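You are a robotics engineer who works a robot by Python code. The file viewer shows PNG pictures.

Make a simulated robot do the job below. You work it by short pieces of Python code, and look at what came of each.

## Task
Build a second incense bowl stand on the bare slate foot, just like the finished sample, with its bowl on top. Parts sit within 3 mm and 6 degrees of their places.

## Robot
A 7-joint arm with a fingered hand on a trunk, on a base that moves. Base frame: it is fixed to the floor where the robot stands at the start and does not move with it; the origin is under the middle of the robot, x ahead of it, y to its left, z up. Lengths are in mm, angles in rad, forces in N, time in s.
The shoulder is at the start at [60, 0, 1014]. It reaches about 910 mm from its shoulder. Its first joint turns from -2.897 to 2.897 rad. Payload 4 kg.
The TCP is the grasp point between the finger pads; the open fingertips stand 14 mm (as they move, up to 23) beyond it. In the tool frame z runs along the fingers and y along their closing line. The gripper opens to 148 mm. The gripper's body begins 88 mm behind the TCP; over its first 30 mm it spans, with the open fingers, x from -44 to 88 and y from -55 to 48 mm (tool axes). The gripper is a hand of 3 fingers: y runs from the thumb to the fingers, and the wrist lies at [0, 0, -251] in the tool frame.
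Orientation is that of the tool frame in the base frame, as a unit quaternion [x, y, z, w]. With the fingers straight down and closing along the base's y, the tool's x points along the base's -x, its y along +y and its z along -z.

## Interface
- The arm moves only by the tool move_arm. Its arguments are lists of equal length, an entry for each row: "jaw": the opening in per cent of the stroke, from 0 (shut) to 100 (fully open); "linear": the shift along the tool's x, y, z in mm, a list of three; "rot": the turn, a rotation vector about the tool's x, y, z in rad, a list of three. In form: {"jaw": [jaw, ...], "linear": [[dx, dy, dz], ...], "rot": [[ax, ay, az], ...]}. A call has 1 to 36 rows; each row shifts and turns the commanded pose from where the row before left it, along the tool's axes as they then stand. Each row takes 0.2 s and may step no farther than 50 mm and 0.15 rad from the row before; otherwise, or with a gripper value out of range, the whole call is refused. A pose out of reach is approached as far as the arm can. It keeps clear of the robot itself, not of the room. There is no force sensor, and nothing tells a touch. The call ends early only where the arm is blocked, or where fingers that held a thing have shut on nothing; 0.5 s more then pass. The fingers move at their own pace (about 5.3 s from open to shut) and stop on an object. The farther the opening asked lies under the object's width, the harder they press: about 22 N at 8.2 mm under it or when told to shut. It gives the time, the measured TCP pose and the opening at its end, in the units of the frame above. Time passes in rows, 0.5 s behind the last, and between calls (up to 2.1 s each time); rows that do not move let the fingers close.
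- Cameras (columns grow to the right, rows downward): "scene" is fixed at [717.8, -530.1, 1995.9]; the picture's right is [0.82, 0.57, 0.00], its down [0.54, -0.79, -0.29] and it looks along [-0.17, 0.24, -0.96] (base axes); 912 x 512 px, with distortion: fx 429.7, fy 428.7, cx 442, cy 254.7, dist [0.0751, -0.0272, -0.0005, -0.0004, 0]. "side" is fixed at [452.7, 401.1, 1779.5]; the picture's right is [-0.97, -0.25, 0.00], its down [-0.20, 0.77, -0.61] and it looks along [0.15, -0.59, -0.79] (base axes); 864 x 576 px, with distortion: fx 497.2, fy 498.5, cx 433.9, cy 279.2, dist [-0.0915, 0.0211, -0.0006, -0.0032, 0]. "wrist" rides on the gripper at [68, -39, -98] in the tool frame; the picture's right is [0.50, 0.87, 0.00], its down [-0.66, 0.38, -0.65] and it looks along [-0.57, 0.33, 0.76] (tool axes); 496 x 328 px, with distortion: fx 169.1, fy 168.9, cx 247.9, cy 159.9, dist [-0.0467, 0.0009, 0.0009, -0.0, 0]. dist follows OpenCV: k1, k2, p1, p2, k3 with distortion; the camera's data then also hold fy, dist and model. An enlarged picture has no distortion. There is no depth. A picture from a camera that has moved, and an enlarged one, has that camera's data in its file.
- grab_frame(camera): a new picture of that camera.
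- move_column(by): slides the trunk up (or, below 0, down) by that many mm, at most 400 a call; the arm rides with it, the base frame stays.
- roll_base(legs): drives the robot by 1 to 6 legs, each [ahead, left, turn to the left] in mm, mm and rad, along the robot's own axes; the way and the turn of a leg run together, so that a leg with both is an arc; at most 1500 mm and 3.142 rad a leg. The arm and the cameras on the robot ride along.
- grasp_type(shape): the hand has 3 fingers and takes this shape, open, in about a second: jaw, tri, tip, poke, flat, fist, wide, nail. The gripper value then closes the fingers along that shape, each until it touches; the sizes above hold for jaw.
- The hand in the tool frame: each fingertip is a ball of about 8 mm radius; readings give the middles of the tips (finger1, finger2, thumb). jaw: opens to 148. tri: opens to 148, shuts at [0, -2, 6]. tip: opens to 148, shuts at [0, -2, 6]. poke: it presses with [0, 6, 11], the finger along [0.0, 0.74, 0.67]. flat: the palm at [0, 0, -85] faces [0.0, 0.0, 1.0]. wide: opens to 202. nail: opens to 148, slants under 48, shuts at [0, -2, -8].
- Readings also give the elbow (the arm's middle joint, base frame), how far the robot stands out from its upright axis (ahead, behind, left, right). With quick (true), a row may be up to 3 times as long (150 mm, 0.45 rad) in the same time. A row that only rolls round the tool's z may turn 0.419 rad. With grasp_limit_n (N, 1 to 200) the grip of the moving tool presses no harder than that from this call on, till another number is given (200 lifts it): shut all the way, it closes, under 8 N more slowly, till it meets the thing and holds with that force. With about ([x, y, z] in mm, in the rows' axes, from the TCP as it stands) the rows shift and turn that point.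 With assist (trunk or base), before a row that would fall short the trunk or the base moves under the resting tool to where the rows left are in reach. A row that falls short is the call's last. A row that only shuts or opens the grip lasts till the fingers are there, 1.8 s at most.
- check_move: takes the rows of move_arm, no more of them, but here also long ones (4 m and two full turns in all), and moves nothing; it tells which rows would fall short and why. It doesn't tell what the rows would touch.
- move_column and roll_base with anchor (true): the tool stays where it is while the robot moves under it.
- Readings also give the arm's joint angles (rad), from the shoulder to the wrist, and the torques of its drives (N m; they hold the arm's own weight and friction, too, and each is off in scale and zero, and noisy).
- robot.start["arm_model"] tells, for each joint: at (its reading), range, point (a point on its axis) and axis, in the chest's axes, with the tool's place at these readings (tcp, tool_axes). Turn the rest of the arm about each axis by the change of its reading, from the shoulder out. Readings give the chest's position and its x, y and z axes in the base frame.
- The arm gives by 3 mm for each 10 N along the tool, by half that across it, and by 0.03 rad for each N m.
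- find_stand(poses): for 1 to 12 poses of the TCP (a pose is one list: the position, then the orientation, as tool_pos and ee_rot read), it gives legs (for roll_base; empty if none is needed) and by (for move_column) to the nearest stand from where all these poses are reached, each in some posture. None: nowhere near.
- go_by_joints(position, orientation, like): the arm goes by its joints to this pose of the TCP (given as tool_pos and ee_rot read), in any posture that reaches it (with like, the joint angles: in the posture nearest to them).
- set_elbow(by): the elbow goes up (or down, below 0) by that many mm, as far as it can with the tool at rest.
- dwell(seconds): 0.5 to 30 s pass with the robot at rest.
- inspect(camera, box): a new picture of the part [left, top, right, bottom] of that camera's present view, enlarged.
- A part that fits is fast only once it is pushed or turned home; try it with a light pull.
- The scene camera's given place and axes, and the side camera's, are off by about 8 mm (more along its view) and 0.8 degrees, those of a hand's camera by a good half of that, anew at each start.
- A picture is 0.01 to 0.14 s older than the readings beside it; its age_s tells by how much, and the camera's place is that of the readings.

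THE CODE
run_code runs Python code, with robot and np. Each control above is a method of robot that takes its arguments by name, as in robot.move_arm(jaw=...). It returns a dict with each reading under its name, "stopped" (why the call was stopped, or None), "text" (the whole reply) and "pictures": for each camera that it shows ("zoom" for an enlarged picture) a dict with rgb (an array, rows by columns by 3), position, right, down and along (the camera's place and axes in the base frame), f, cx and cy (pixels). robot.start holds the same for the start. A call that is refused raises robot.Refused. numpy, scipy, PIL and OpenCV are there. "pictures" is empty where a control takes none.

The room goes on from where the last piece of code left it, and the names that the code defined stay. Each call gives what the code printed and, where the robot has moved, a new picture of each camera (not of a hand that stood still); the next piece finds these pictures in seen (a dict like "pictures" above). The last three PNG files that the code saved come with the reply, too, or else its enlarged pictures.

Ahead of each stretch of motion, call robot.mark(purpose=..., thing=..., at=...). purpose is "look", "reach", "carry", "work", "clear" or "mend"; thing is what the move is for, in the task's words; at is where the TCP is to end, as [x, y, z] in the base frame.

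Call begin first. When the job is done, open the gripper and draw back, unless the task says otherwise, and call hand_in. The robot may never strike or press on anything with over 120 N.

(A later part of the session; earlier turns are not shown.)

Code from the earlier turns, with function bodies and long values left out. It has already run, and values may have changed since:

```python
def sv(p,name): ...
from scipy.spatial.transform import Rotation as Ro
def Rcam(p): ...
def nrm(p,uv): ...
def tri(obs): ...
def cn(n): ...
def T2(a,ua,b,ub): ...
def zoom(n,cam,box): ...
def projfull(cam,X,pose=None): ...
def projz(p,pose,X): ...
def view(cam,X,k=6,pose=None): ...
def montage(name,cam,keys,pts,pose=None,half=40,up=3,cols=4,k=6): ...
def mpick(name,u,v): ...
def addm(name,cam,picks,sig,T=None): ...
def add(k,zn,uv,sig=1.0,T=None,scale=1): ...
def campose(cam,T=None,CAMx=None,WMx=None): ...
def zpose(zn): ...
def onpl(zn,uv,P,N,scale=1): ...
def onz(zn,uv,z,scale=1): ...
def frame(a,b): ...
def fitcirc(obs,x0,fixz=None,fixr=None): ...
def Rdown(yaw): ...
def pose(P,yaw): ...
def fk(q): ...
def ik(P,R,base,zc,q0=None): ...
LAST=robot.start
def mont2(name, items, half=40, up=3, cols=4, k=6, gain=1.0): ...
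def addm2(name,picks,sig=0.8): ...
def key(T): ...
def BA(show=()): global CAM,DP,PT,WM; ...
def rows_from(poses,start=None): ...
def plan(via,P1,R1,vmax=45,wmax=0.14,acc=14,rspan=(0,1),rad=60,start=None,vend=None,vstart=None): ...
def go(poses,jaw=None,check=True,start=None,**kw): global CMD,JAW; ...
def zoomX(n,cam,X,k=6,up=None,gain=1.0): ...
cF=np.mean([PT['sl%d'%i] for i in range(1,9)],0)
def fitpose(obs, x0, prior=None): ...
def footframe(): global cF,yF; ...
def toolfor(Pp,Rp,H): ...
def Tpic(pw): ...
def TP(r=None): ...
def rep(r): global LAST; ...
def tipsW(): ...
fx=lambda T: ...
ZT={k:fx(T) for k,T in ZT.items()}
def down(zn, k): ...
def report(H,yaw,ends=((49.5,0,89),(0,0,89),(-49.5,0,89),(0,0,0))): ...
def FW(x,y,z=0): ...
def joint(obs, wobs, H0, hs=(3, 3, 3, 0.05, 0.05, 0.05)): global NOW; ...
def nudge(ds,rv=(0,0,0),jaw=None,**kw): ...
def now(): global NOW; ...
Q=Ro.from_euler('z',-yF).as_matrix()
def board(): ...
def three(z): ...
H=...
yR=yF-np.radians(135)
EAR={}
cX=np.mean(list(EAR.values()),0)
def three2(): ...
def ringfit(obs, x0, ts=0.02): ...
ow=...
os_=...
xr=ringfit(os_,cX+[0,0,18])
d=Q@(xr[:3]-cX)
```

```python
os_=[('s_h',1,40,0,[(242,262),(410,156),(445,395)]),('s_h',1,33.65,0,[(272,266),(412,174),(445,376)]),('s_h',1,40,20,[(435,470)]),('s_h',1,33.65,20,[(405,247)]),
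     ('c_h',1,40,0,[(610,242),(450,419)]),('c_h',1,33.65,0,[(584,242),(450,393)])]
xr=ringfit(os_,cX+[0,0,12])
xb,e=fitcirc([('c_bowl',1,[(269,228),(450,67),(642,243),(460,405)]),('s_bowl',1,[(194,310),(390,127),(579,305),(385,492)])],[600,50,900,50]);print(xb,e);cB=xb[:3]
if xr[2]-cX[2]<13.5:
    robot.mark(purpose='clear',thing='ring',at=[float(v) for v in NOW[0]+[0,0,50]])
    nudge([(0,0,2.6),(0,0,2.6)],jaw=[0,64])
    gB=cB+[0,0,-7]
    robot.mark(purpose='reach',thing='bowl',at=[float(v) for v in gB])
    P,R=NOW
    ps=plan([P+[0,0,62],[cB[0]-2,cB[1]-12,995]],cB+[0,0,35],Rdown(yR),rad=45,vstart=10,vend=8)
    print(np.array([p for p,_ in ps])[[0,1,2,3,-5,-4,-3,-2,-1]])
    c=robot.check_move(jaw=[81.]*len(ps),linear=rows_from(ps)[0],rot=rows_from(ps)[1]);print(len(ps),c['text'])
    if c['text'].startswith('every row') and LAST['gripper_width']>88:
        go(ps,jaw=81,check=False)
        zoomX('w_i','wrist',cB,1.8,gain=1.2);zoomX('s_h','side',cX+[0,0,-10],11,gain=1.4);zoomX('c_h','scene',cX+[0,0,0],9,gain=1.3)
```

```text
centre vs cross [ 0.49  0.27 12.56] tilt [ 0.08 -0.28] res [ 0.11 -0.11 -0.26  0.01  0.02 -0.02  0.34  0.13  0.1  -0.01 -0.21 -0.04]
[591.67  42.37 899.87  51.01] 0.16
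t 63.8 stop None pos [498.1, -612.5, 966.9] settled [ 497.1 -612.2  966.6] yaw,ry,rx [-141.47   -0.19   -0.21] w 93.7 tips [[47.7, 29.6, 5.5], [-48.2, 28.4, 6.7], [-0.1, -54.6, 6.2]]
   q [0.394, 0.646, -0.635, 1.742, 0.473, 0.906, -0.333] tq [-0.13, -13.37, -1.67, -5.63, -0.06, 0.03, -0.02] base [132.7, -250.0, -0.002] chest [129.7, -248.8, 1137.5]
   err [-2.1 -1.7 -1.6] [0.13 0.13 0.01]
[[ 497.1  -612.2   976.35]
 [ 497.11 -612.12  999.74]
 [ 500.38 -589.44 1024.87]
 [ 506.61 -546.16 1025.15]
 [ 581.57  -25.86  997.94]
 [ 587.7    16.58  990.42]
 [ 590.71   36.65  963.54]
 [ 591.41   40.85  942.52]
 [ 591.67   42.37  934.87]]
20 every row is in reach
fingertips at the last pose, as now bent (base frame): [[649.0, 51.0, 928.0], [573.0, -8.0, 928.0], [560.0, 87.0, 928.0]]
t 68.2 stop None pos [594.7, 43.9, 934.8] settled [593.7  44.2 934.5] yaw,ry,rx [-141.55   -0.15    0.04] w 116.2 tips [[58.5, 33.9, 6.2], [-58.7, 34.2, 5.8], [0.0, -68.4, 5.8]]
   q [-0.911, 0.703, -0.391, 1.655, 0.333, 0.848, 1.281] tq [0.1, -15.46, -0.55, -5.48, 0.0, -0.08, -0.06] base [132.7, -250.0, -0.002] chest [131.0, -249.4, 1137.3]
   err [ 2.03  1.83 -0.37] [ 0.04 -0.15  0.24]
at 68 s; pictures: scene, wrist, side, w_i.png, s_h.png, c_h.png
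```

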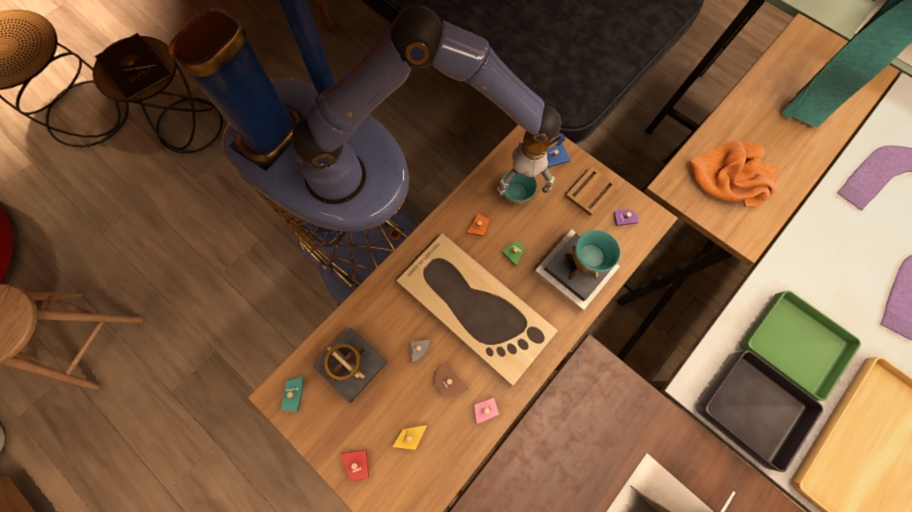

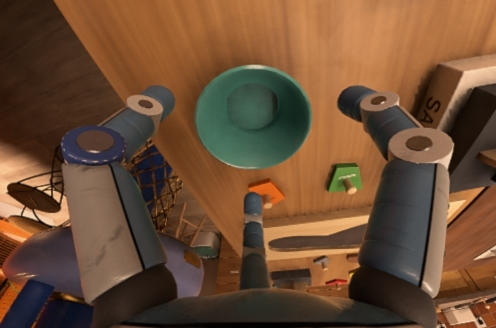

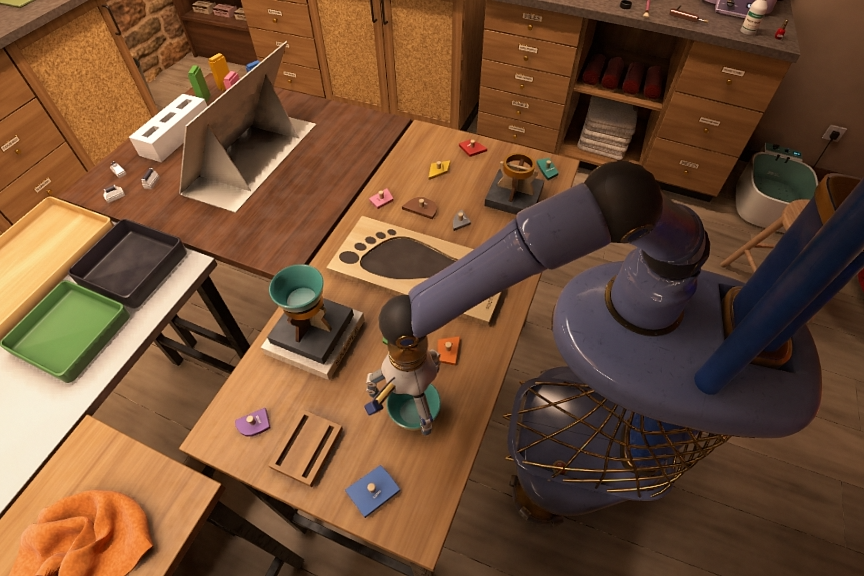

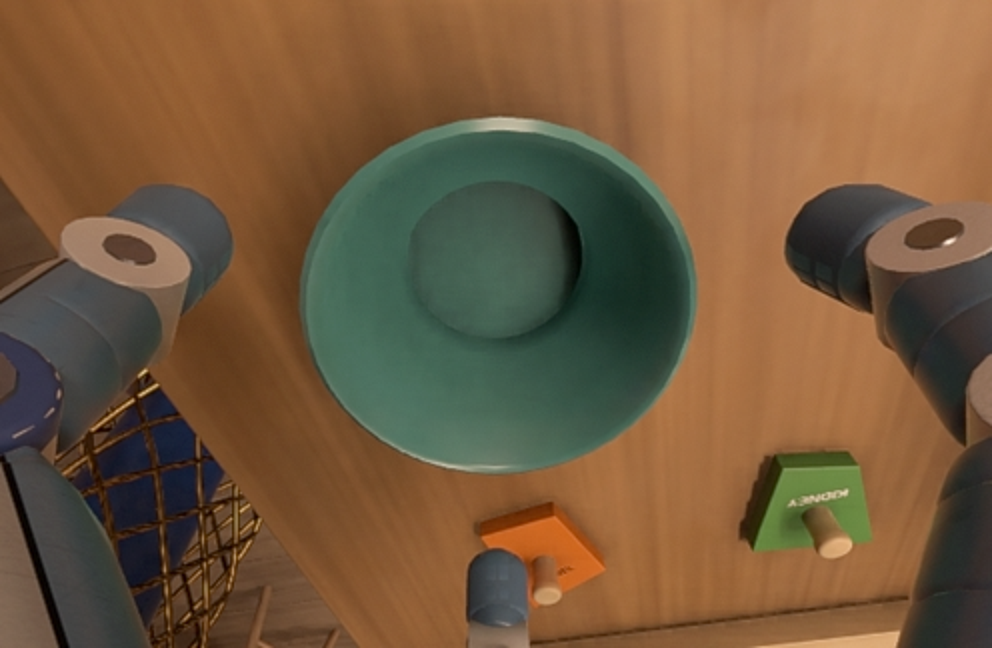

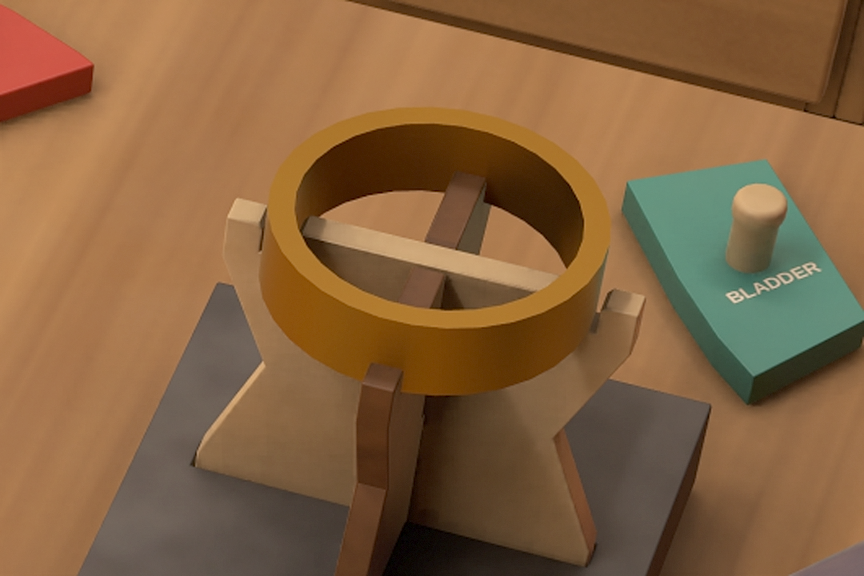

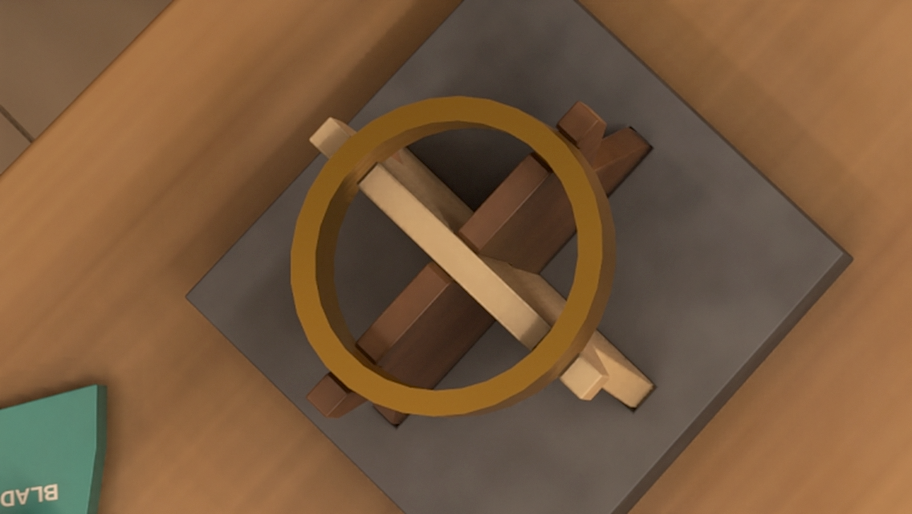

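```python
xr=ringfit([('s_h',1,40,0,[(267,208),(425,106),(611,228),(455,328)]),('s_h',1,33.65,0,[(295,210),(428,123),(584,226),(452,310)]),
   ('c_h',1,40,0,[(290,265),(455,96),(602,245),(438,417)]),('c_h',1,33.65,0,[(315,263),(454,120),(578,247),(440,391)])],cX+[0,0,12]);cRing=xr[:3]
x,e=fitcirc([('w_i',2,[(300,298),(500,116),(697,290),(497,473)])],[590,40,900,51],fixr=51);print(x,e)
gB=np.r_[(x[:2]*2+cB[:2])/3,cB[2]-7.5]
if np.linalg.norm(x[:3]-cB)<5:
    go(plan([gB+[0,0,26]],gB,Rdown(yR),acc=9),jaw=81,check=False)
    P,R=NOW
    if np.linalg.norm(P-gB)<3.5:
        go([(P,R)],jaw=0,check=False,grasp_limit_n=11)
    zoomX('w_i','wrist',NOW[0]+[0,0,5],1.6,gain=1.2);zoomX('s_i','side',NOW[0]+[0,0,10],6,gain=1.3);zoomX('c_i','scene',NOW[0]+[0,0,10],7,gain=1.3)
```

```text
centre vs cross [ 0.55  0.47 12.73] tilt [0.31 0.14] res [ 0.13  0.   -0.07 -0.03 -0.05  0.    0.02  0.07  0.05  0.09 -0.13  0.19  0.01  0.31  0.06  0.18]
[592.33  41.75 898.95  51.  ] 0.03
t 69.6 stop None pos [592.6, 41.7, 892.8] settled [591.6  42.  892.5] yaw,ry,rx [-142.05   -0.11    0.  ] w 116.2 tips [[58.5, 33.9, 6.2], [-58.7, 34.2, 5.8], [0.0, -68.4, 5.8]]
   q [-0.888, 0.777, -0.36, 1.674, 0.367, 0.756, 1.262] tq [0.02, -15.41, -0.7, -5.46, -0.04, -0.07, -0.01] base [132.7, -250.0, -0.002] chest [131.0, -249.4, 1137.2]
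   err [-0.51  0.04  0.13] [ 0.   -0.11 -0.26]
t 71.5 stop None pos [592.6, 41.7, 892.5] settled [591.6  42.  892.2] yaw,ry,rx [-142.04   -0.11    0.01] w 90.7 tips [[45.0, 25.9, 6.0], [-44.9, 26.1, 6.0], [-0.3, -54.0, 6.4]]
   q [-0.888, 0.777, -0.36, 1.676, 0.367, 0.756, 1.262] tq [0.23, -15.8, -0.68, -5.62, -0.03, -0.04, -0.04] base [132.7, -249.9, -0.002] chest [131.0, -249.4, 1137.2]
   err [ 0.   0.  -0.3] [ 0.   -0.    0.01]
at 72 s; pictures: scene, wrist, side, w_i.png, s_i.png, c_i.png
```

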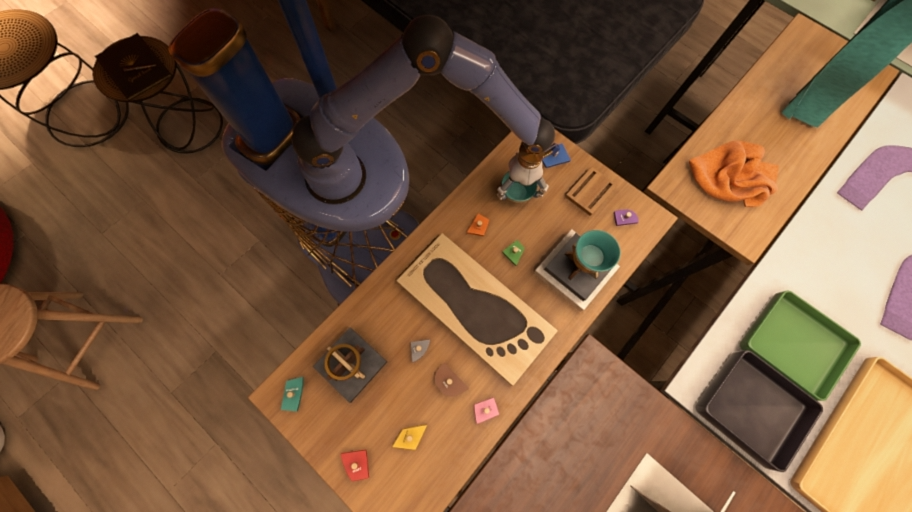

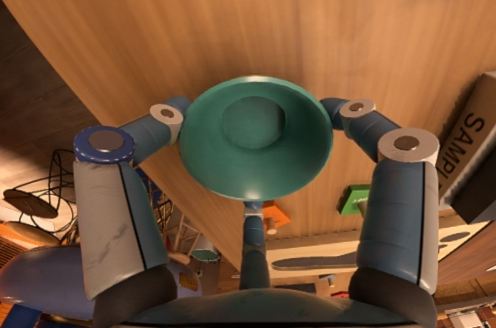

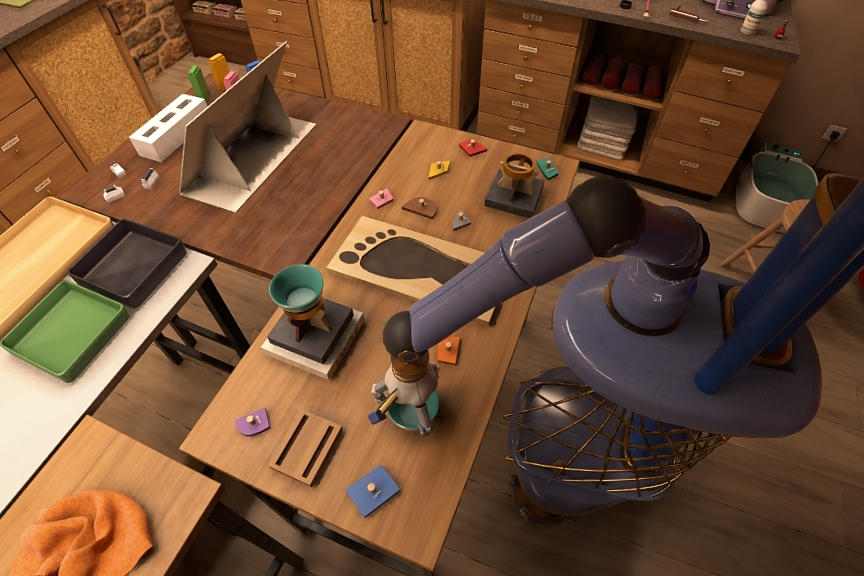

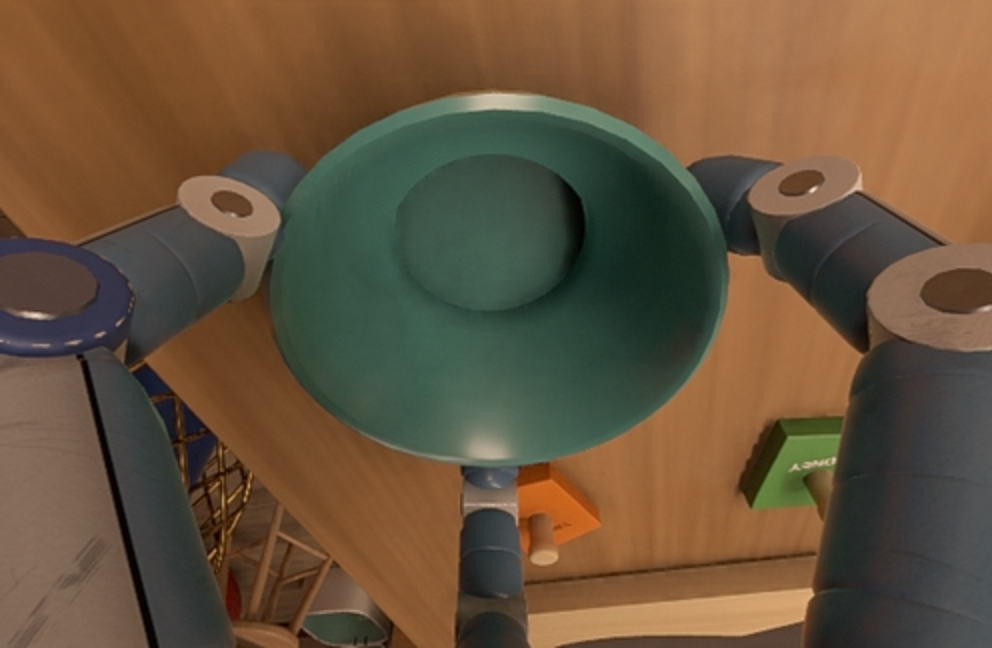

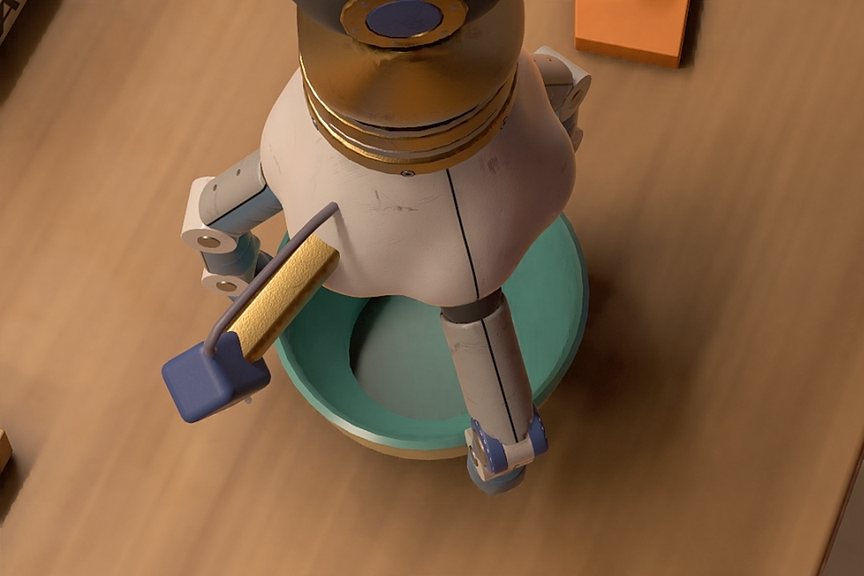

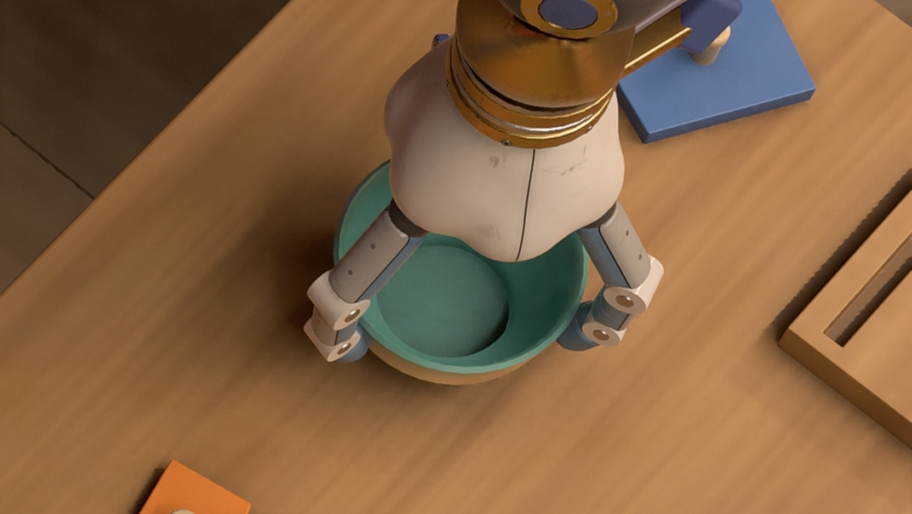

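```python
robot.mark(purpose='carry',thing='bowl',at=[float(cRing[0]),float(cRing[1]),998.])
P,R=NOW
go([(P+[0,0,z],R) for z in (4,11,22,34)],check=False)
zoomX('w_i','wrist',NOW[0]+[0,0,5],1.6,gain=1.2);zoomX('s_i','side',NOW[0]+[0,0,10],6,gain=1.3);zoomX('c_i','scene',NOW[0]+[0,0,10],7,gain=1.3)
```

```text
t 72.9 stop None pos [592.6, 41.4, 926.4] settled [591.6  41.7 926.1] yaw,ry,rx [-141.99    0.31   -0.28] w 89.8 tips [[45.0, 25.9, 6.0], [-44.9, 26.1, 6.0], [-0.3, -54.0, 6.4]]
   q [-0.904, 0.714, -0.384, 1.663, 0.337, 0.836, 1.283] tq [-0.09, -15.31, -0.87, -6.28, -0.04, 0.09, 0.02] base [132.7, -249.9, -0.002] chest [131.1, -249.3, 1137.2]
   err [ 0.  -0.3 -0.1] [-0.28  0.42  0.05]
at 73 s; pictures: scene, wrist, side, w_i.png, s_i.png, c_i.png
```

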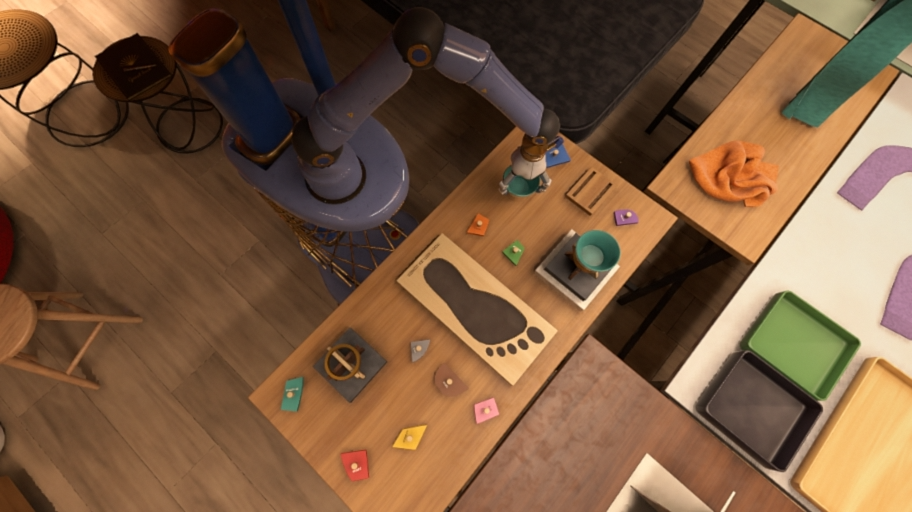

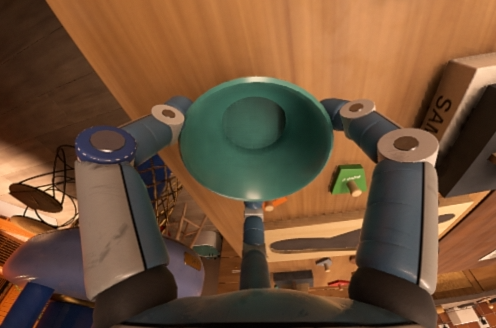

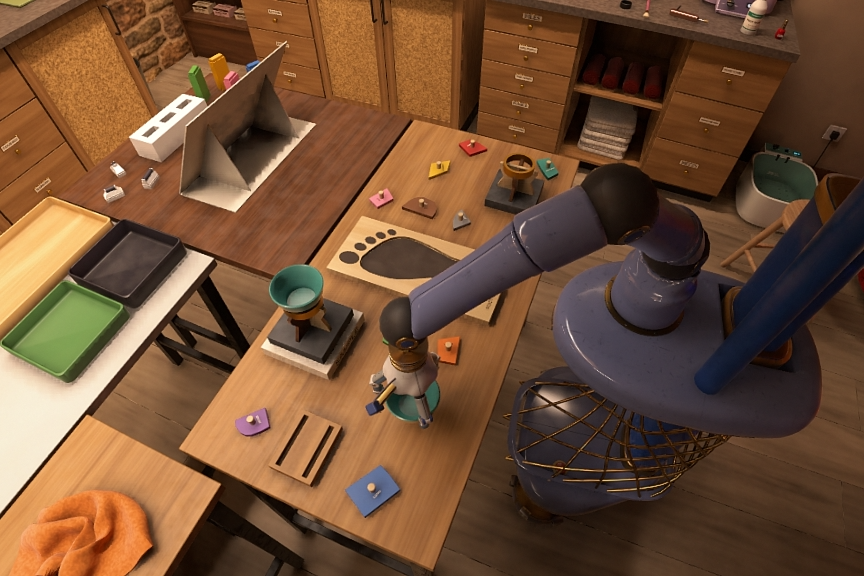

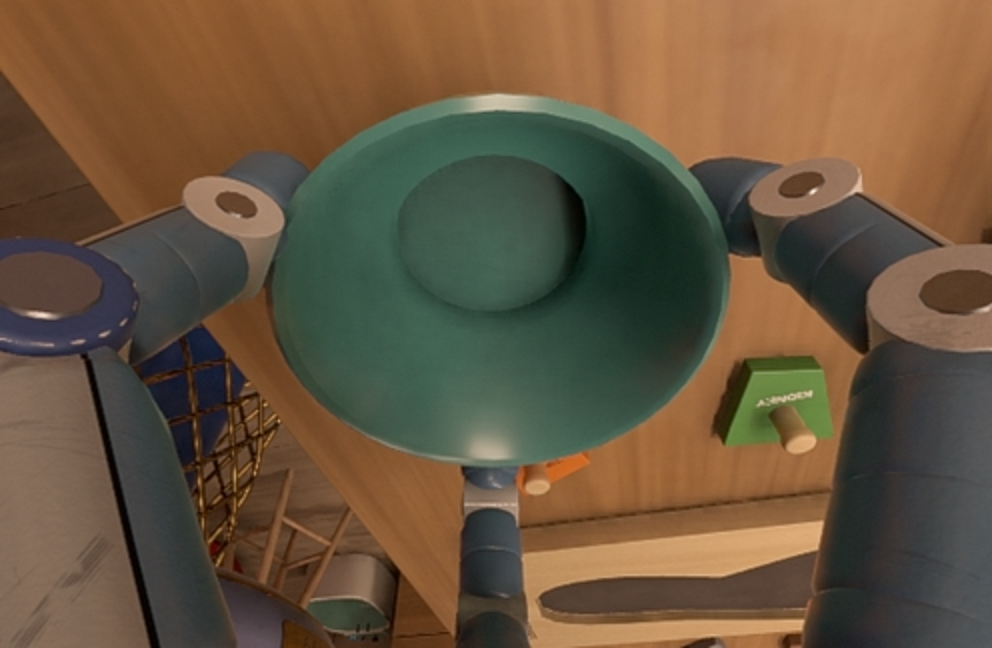

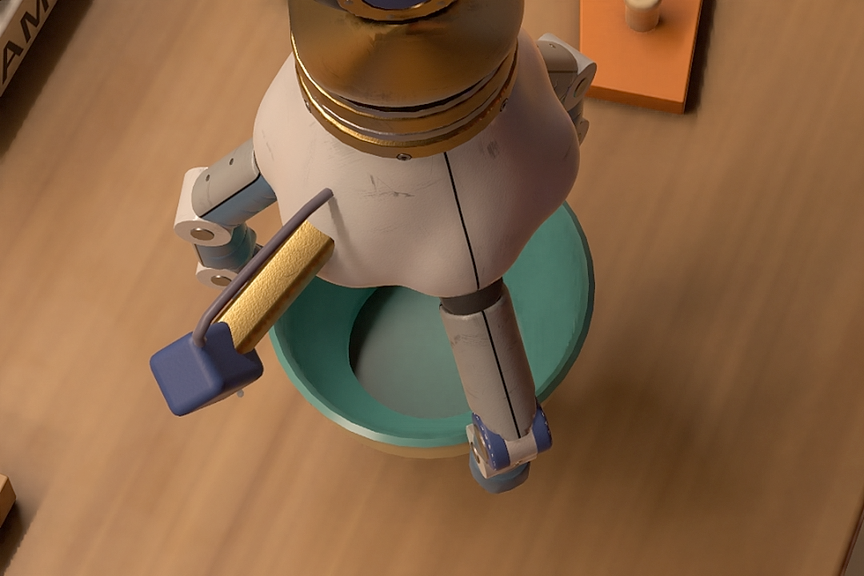

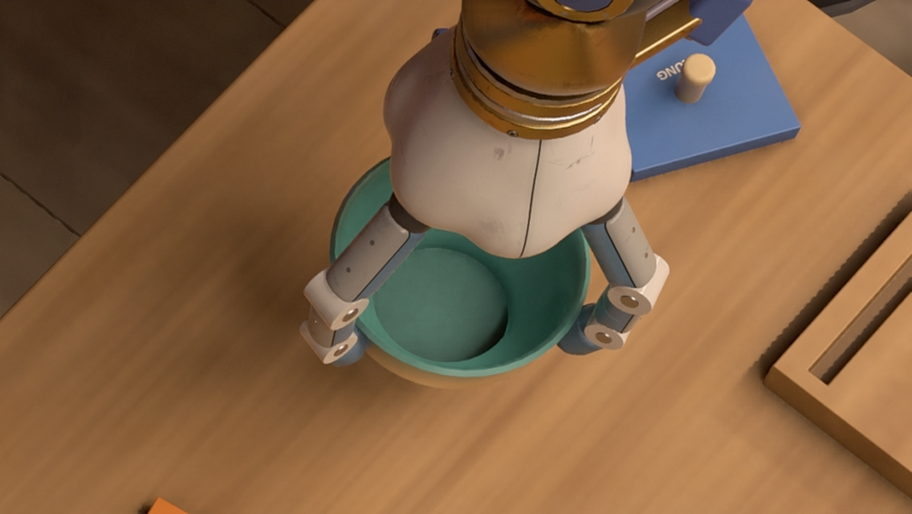

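```python
ow=[('w_i',2,51,0,[(272,290),(500,94),(731,272),(492,467)]),('w_i',2,26.5,41,[(398,232),(493,154),(587,230),(492,311)])]
os_=[('s_i',1,51,0,[(596,285),(425,448)]),('s_i',1,26.5,41,[(349,348),(440,419)]),('c_i',1,51,0,[(330,245),(592,265),(465,377)]),('c_i',1,26.5,41,[(509,310),(445,362),(435,248)])]
ringfit(ow,NOW[0]+[0,0,8],ts=0.1);ringfit(os_,NOW[0]+[0,0,8],ts=0.1);xb=ringfit(ow+os_,NOW[0]+[0,0,8],ts=0.1)
def Rtilt(x):
    N=np.array([x[3],x[4],1.]);N/=np.linalg.norm(N);return Ro.from_rotvec(np.cross([0,0,1.],N)).as_matrix()
P,R=NOW;HB=(R.T@(xb[:3]-P),R.T@Rtilt(xb)@Rdown(yR));print(HB[0],np.degrees(Ro.from_matrix(HB[1]).as_rotvec()))
Pt,Rt=toolfor(cRing+[0,0,49.5+9],Rdown(yR),HB);print(Pt)
ps=plan([[P[0],P[1]-15,990],Pt+[3,12,28]],Pt,Rt,rad=50,vmax=42,acc=11,vend=7,rspan=(0.05,0.9))
c=robot.check_move(jaw=[0.]*len(ps),linear=rows_from(ps)[0],rot=rows_from(ps)[1]);print(len(ps),c['text']);print(np.array([p for p,_ in ps])[-6:])
if c['text'].startswith('every row') and np.linalg.norm(HB[0]-[0,0,-8])<5 and np.hypot(xb[3],xb[4])<0.08:
    go(ps,check=False)
    zoomX('w_i','wrist',NOW[0]+[0,0,5],1.6,gain=1.2);zoomX('s_i','side',cRing+[0,0,25],10,gain=1.4);zoomX('c_i','scene',cRing+[0,0,30],8,gain=1.3)
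```

```text
centre vs cross [ 17.13 660.41 -20.37] tilt [ 1.82 -0.75] res [-0.72  0.29 -0.81  0.88  0.67 -0.63  0.79 -1.48]
centre vs cross [ 16.15 660.98 -19.36] tilt [-0.95  0.15] res [ 0.49  0.19  0.07 -0.21 -0.26  0.12  0.6  -0.08 -1.27 -0.76]
centre vs cross [ 16.14 660.96 -19.93] tilt [-0.5  -0.21] res [-1.39  0.12 -0.69  0.66  1.28 -0.78 -0.09 -1.46  0.47  0.17  0.29 -0.71 -0.33  0.3   0.07  0.17 -1.27 -1.01]
[ 1.02  0.12 -8.9 ] [-0.17  0.91 -0.2 ]
[ 498.   -612.34 1017.27]
21 every row is in reach
fingertips at the last pose, as now bent (base frame): [[548.0, -606.0, 1006.0], [477.0, -661.0, 1007.0], [463.0, -571.0, 1007.0]]
[[ 516.05 -496.16 1036.09]
 [ 510.32 -535.81 1039.58]
 [ 504.82 -573.62 1041.94]
 [ 500.64 -600.42 1037.23]
 [ 498.66 -609.72 1023.4 ]
 [ 498.   -612.34 1017.27]]
t 77.3 stop None pos [496.4, -612.9, 1013.1] settled [ 495.4 -612.6 1012.8] yaw,ry,rx [-141.99    0.42   -0.14] w 89.8 tips [[45.0, 25.9, 6.0], [-44.9, 26.1, 6.0], [-0.3, -54.0, 6.4]]
   q [0.372, 0.578, -0.675, 1.691, 0.403, 1.023, -0.276] tq [-0.68, -13.88, -1.81, -6.21, -0.07, -0.01, -0.03] base [132.7, -249.9, -0.002] chest [131.0, -249.9, 1137.2]
   err [-2.6  -0.26 -4.47] [ 0.28 -0.41  0.  ]
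at 77 s; pictures: scene, wrist, side, w_i.png, s_i.png, c_i.png
```

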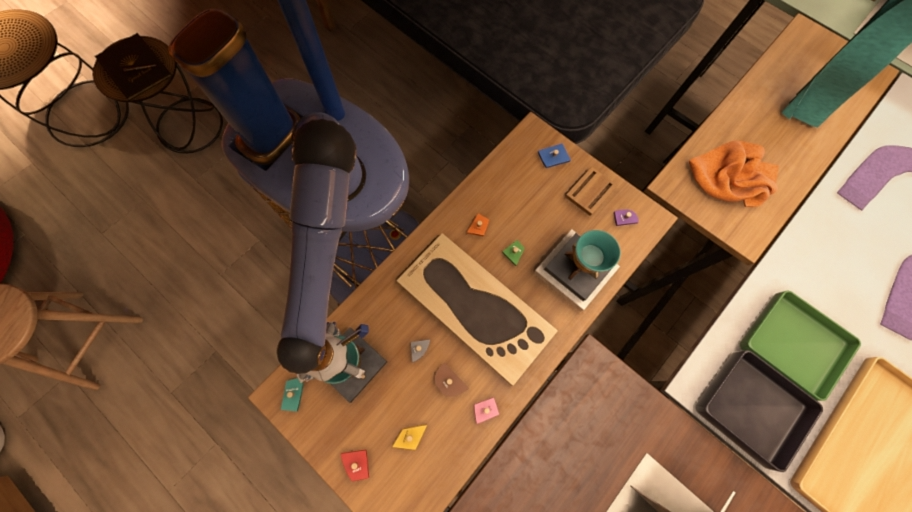

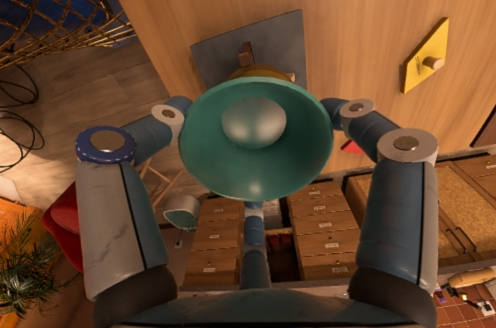

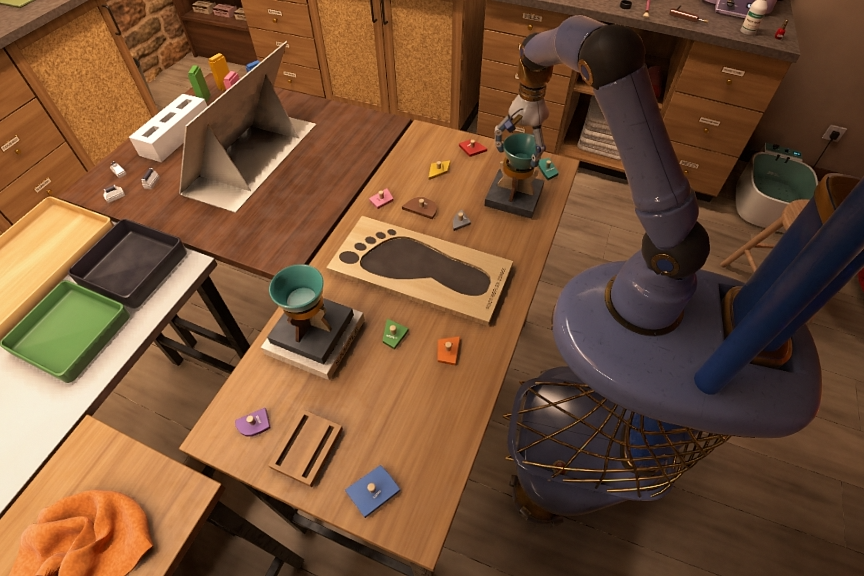

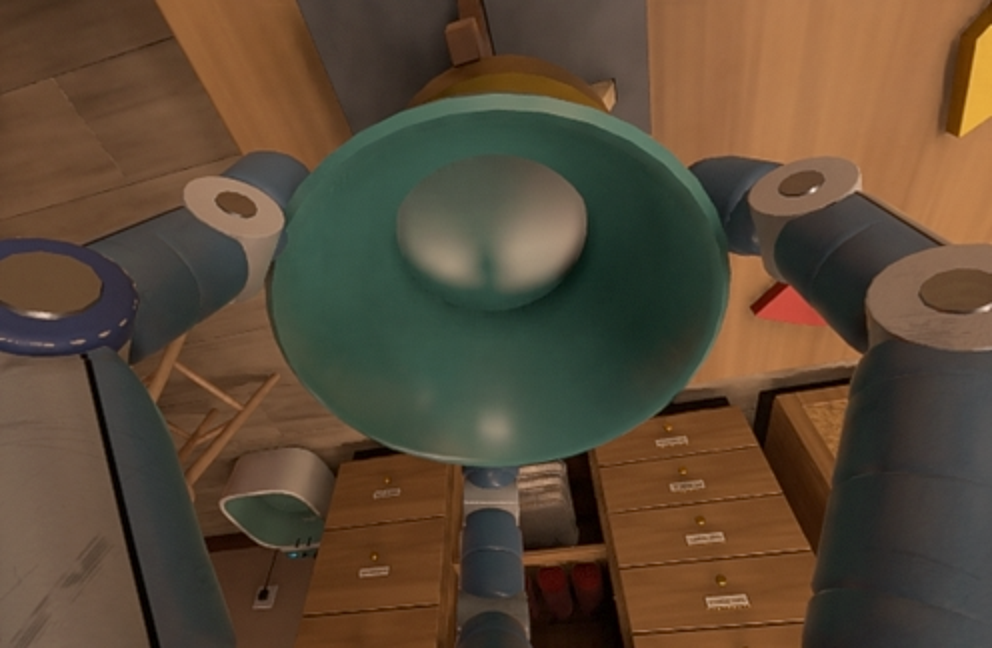

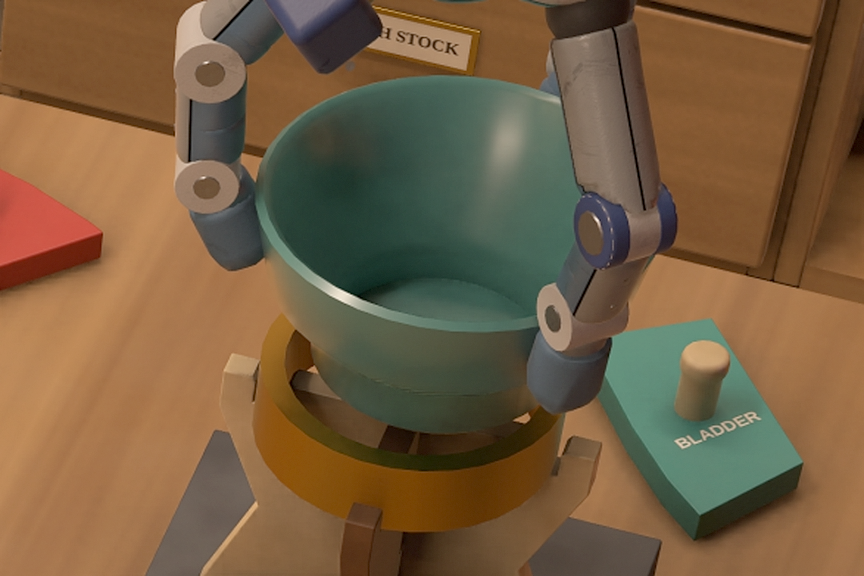

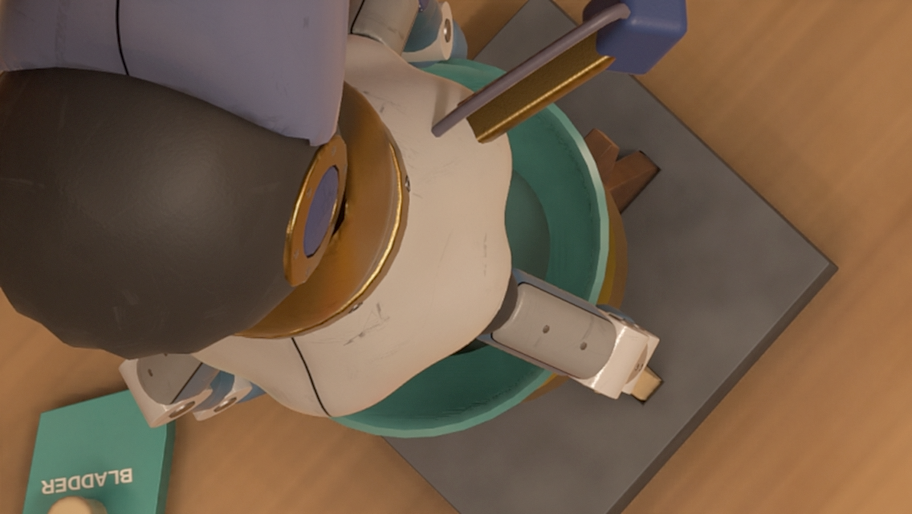

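```python
joint([],[('w_i',2,EAR['py'],(463,44)),('w_i',2,PT['sl7'],(613,77))],H);ZT['w_i']=NOW
ow=[('w_i',2,51,0,[(271,290),(500,94),(731,272),(492,467)]),('w_i',2,26.5,41,[(397,232),(493,154),(587,230),(492,311)])]
os_=[('s_i',1,51,0,[(255,195),(445,74),(470,331)]),('c_i',1,51,0,[(608,235),(420,438),(455,59)])]
ringfit(ow,NOW[0]+[0,0,8],ts=0.05);ringfit(os_,NOW[0]+[0,0,8],ts=0.05);xb=ringfit(ow+os_,NOW[0]+[0,0,8],ts=0.05)
print(Q@(cRing-cX))
for uv in [(311,355),(455,433)]: print(np.linalg.norm(onz('s_i',uv,xb[2]-49.5)[:2]-xb[:2]))
```

```text
tool [ 494.5  -613.04 1013.19] corr [-1.4  -0.29  0.24] in hand [33.35 -5.46  3.82] [ -0.88 -26.35  -1.49]
  res [-1.17  0.75  0.27 -0.2 ]
centre vs cross [-2.02 -1.14 66.93] tilt [ 1.92 -1.01] res [-0.73  0.32 -0.79  0.83  0.77 -0.69  0.87 -1.42]
centre vs cross [-3.43 -0.41 66.42] tilt [0.17 0.17] res [ 0.17  0.    0.   -0.15 -0.1  -0.03]
centre vs cross [-3.22 -0.61 66.38] tilt [0.11 0.15] res [-1.3  -0.22  0.02  1.02  1.13 -0.76  0.67 -1.48  0.04 -0.2   0.21 -0.16 -0.39  0.26]
[ 0.55  0.47 12.73]
31.388131921810334
30.100558343256328
at 77 s; pictures: none, as the robot has not moved
```

```python
nudge([(2.2,0.6,-1),(2.4,0.7,-3),(2.4,0.7,-6),(2.4,0.7,-9)])
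zoomX('w_i','wrist',NOW[0]+[0,0,5],1.6,gain=1.2);zoomX('s_i','side',cRing+[0,0,25],10,gain=1.4);zoomX('c_i','scene',cRing+[0,0,30],8,gain=1.3)
```

```text
t 78.4 stop None pos [499.5, -611.8, 1003.8] settled [ 498.5 -611.5 1003.5] yaw,ry,rx [-141.99    0.4    -0.24] w 89.7 tips [[45.0, 25.9, 6.0], [-44.9, 26.1, 6.0], [-0.3, -54.0, 6.4]]
   q [0.374, 0.593, -0.667, 1.695, 0.414, 1.002, -0.276] tq [-0.03, -13.93, -1.71, -6.16, -0.03, -0.01, -0.04] base [132.7, -249.9, -0.002] chest [131.1, -249.8, 1137.2]
   err [ 1.53  1.12 -0.69] [-0.1  -0.03 -0.02]
at 78 s; pictures: scene, wrist, side, w_i.png, s_i.png, c_i.png
```

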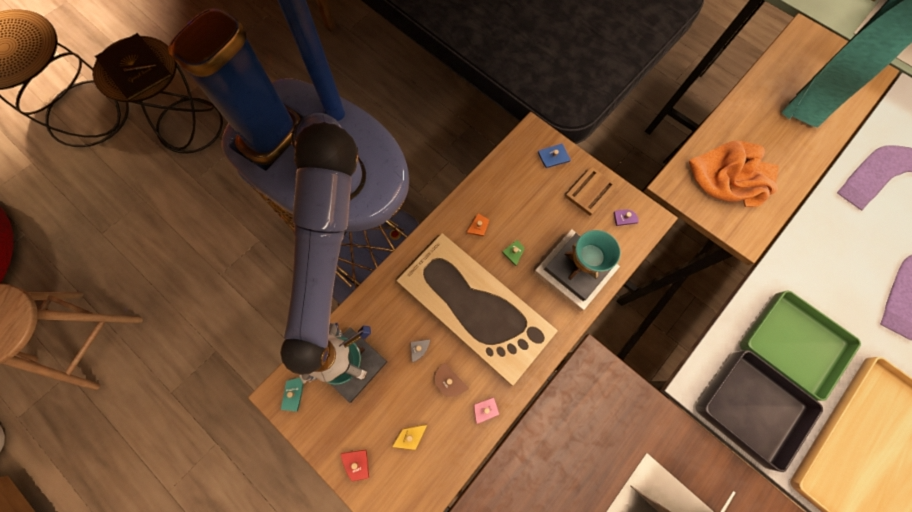

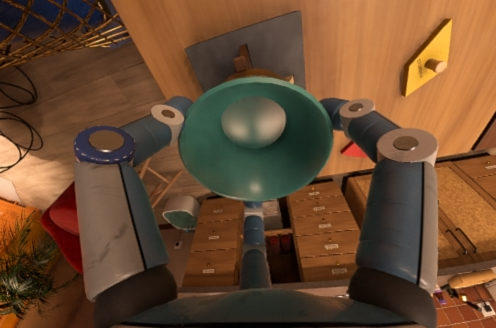

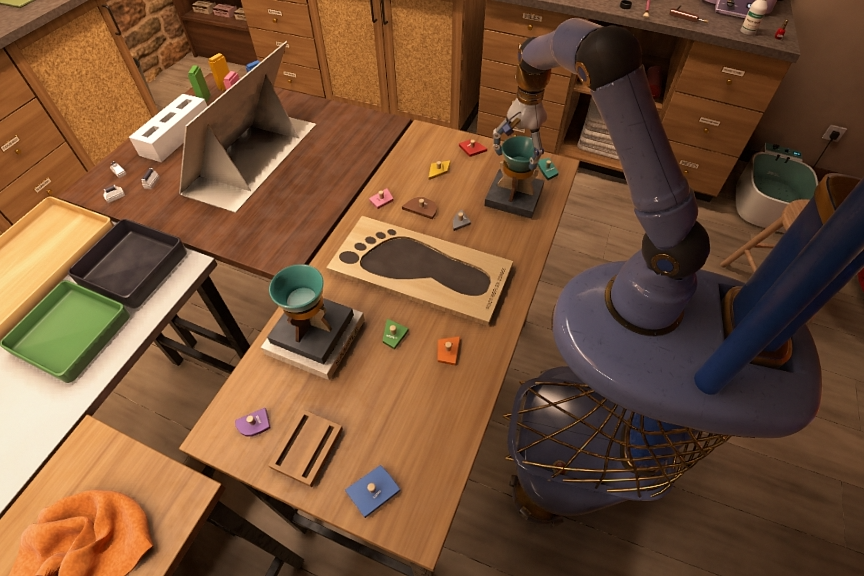

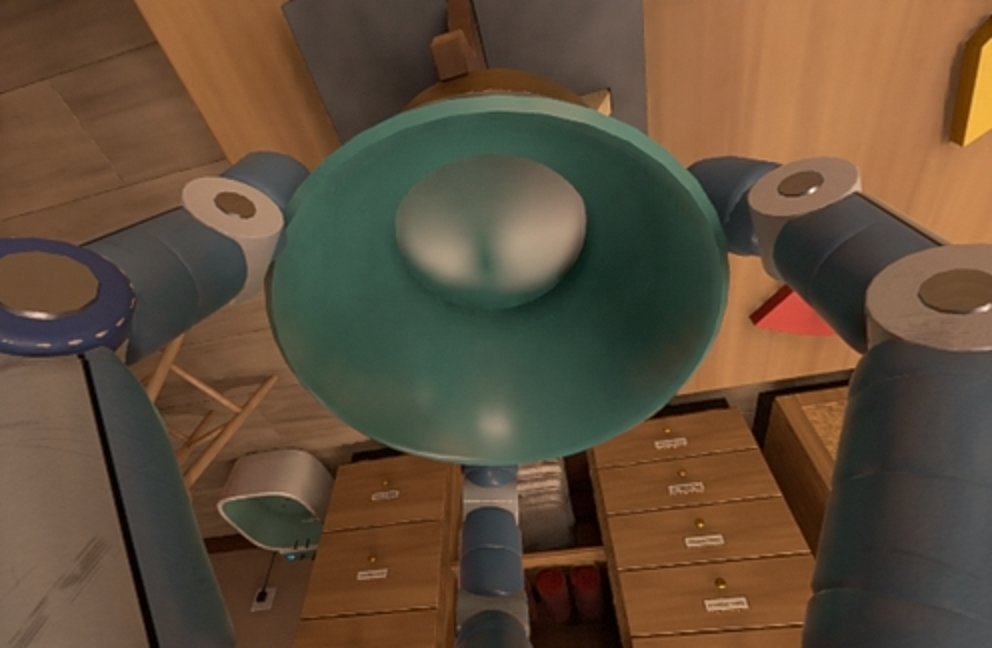

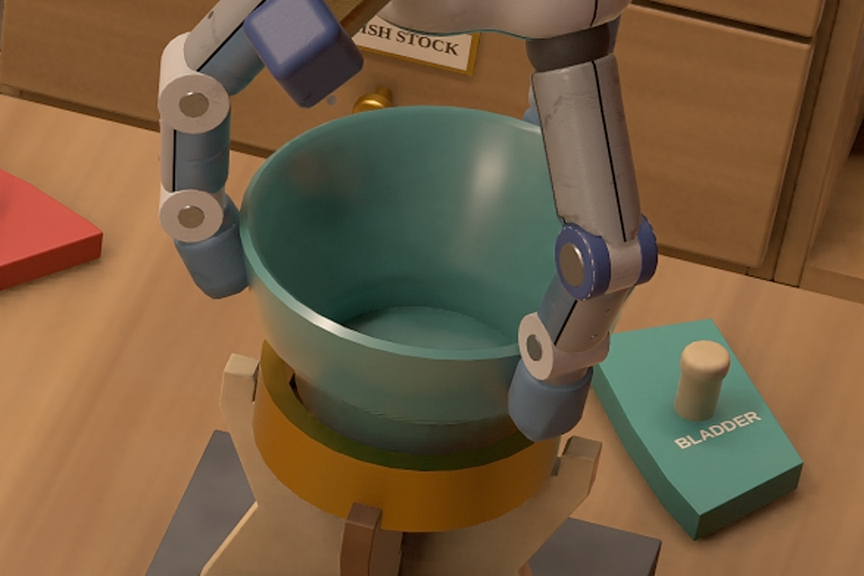

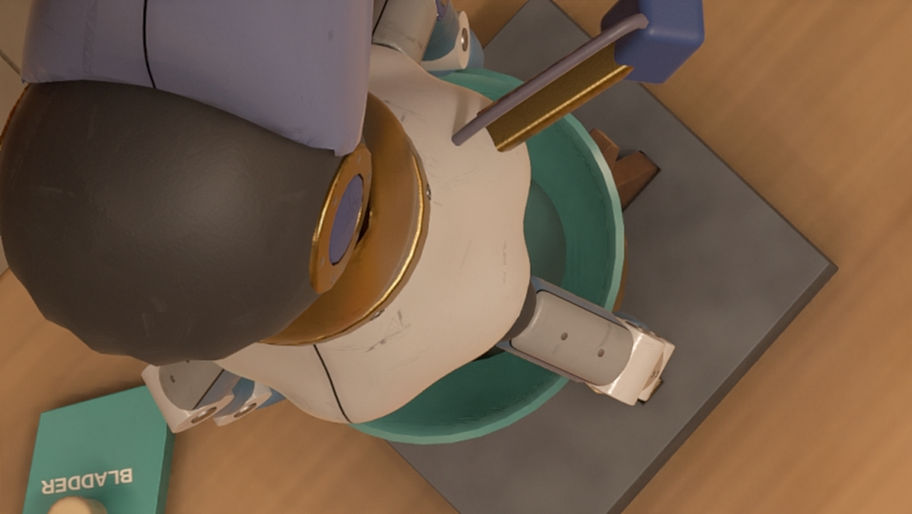

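```python
os_=[('s_i',1,51,0,[(239,225),(429,105),(454,360)]),('c_i',1,51,0,[(624,243),(436,444),(471,68)])]
xb=ringfit(os_,NOW[0]+[0,0,8],ts=0.02);d=Q@(xb[:3]-cF);print(d)
if np.abs(d[:2]).max()<1.6:
    dz=d[2]-128.3
    nudge([(-d[0]*.5,-d[1]*.5,-z) for z in (3,dz-1,dz+0.8,dz+2)])
    zoomX('s_i','side',cRing+[0,0,25],10,gain=1.4);zoomX('c_i','scene',cRing+[0,0,30],8,gain=1.3)
```

```text
centre vs cross [-0.4   0.35 56.96] tilt [ 0.09 -0.2 ] res [ 0.08 -0.   -0.01 -0.06 -0.1  -0.06]
[ -0.89   0.52 134.83]
t 79.5 stop None pos [499.5, -612.2, 996.8] settled [ 498.5 -611.9  996.5] yaw,ry,rx [-141.94    0.33   -0.22] w 89.6 tips [[45.0, 25.9, 6.0], [-44.9, 26.1, 6.0], [-0.3, -54.0, 6.4]]
   q [0.379, 0.604, -0.658, 1.7, 0.422, 0.984, -0.283] tq [0.07, -12.23, -1.06, -5.33, -0.03, -0.03, -0.04] base [132.7, -250.0, -0.002] chest [130.8, -249.6, 1137.3]
   err [-0.41 -0.09  1.53] [ 0.02 -0.07  0.06]
at 79 s; pictures: scene, wrist, side, s_i.png, c_i.png
```

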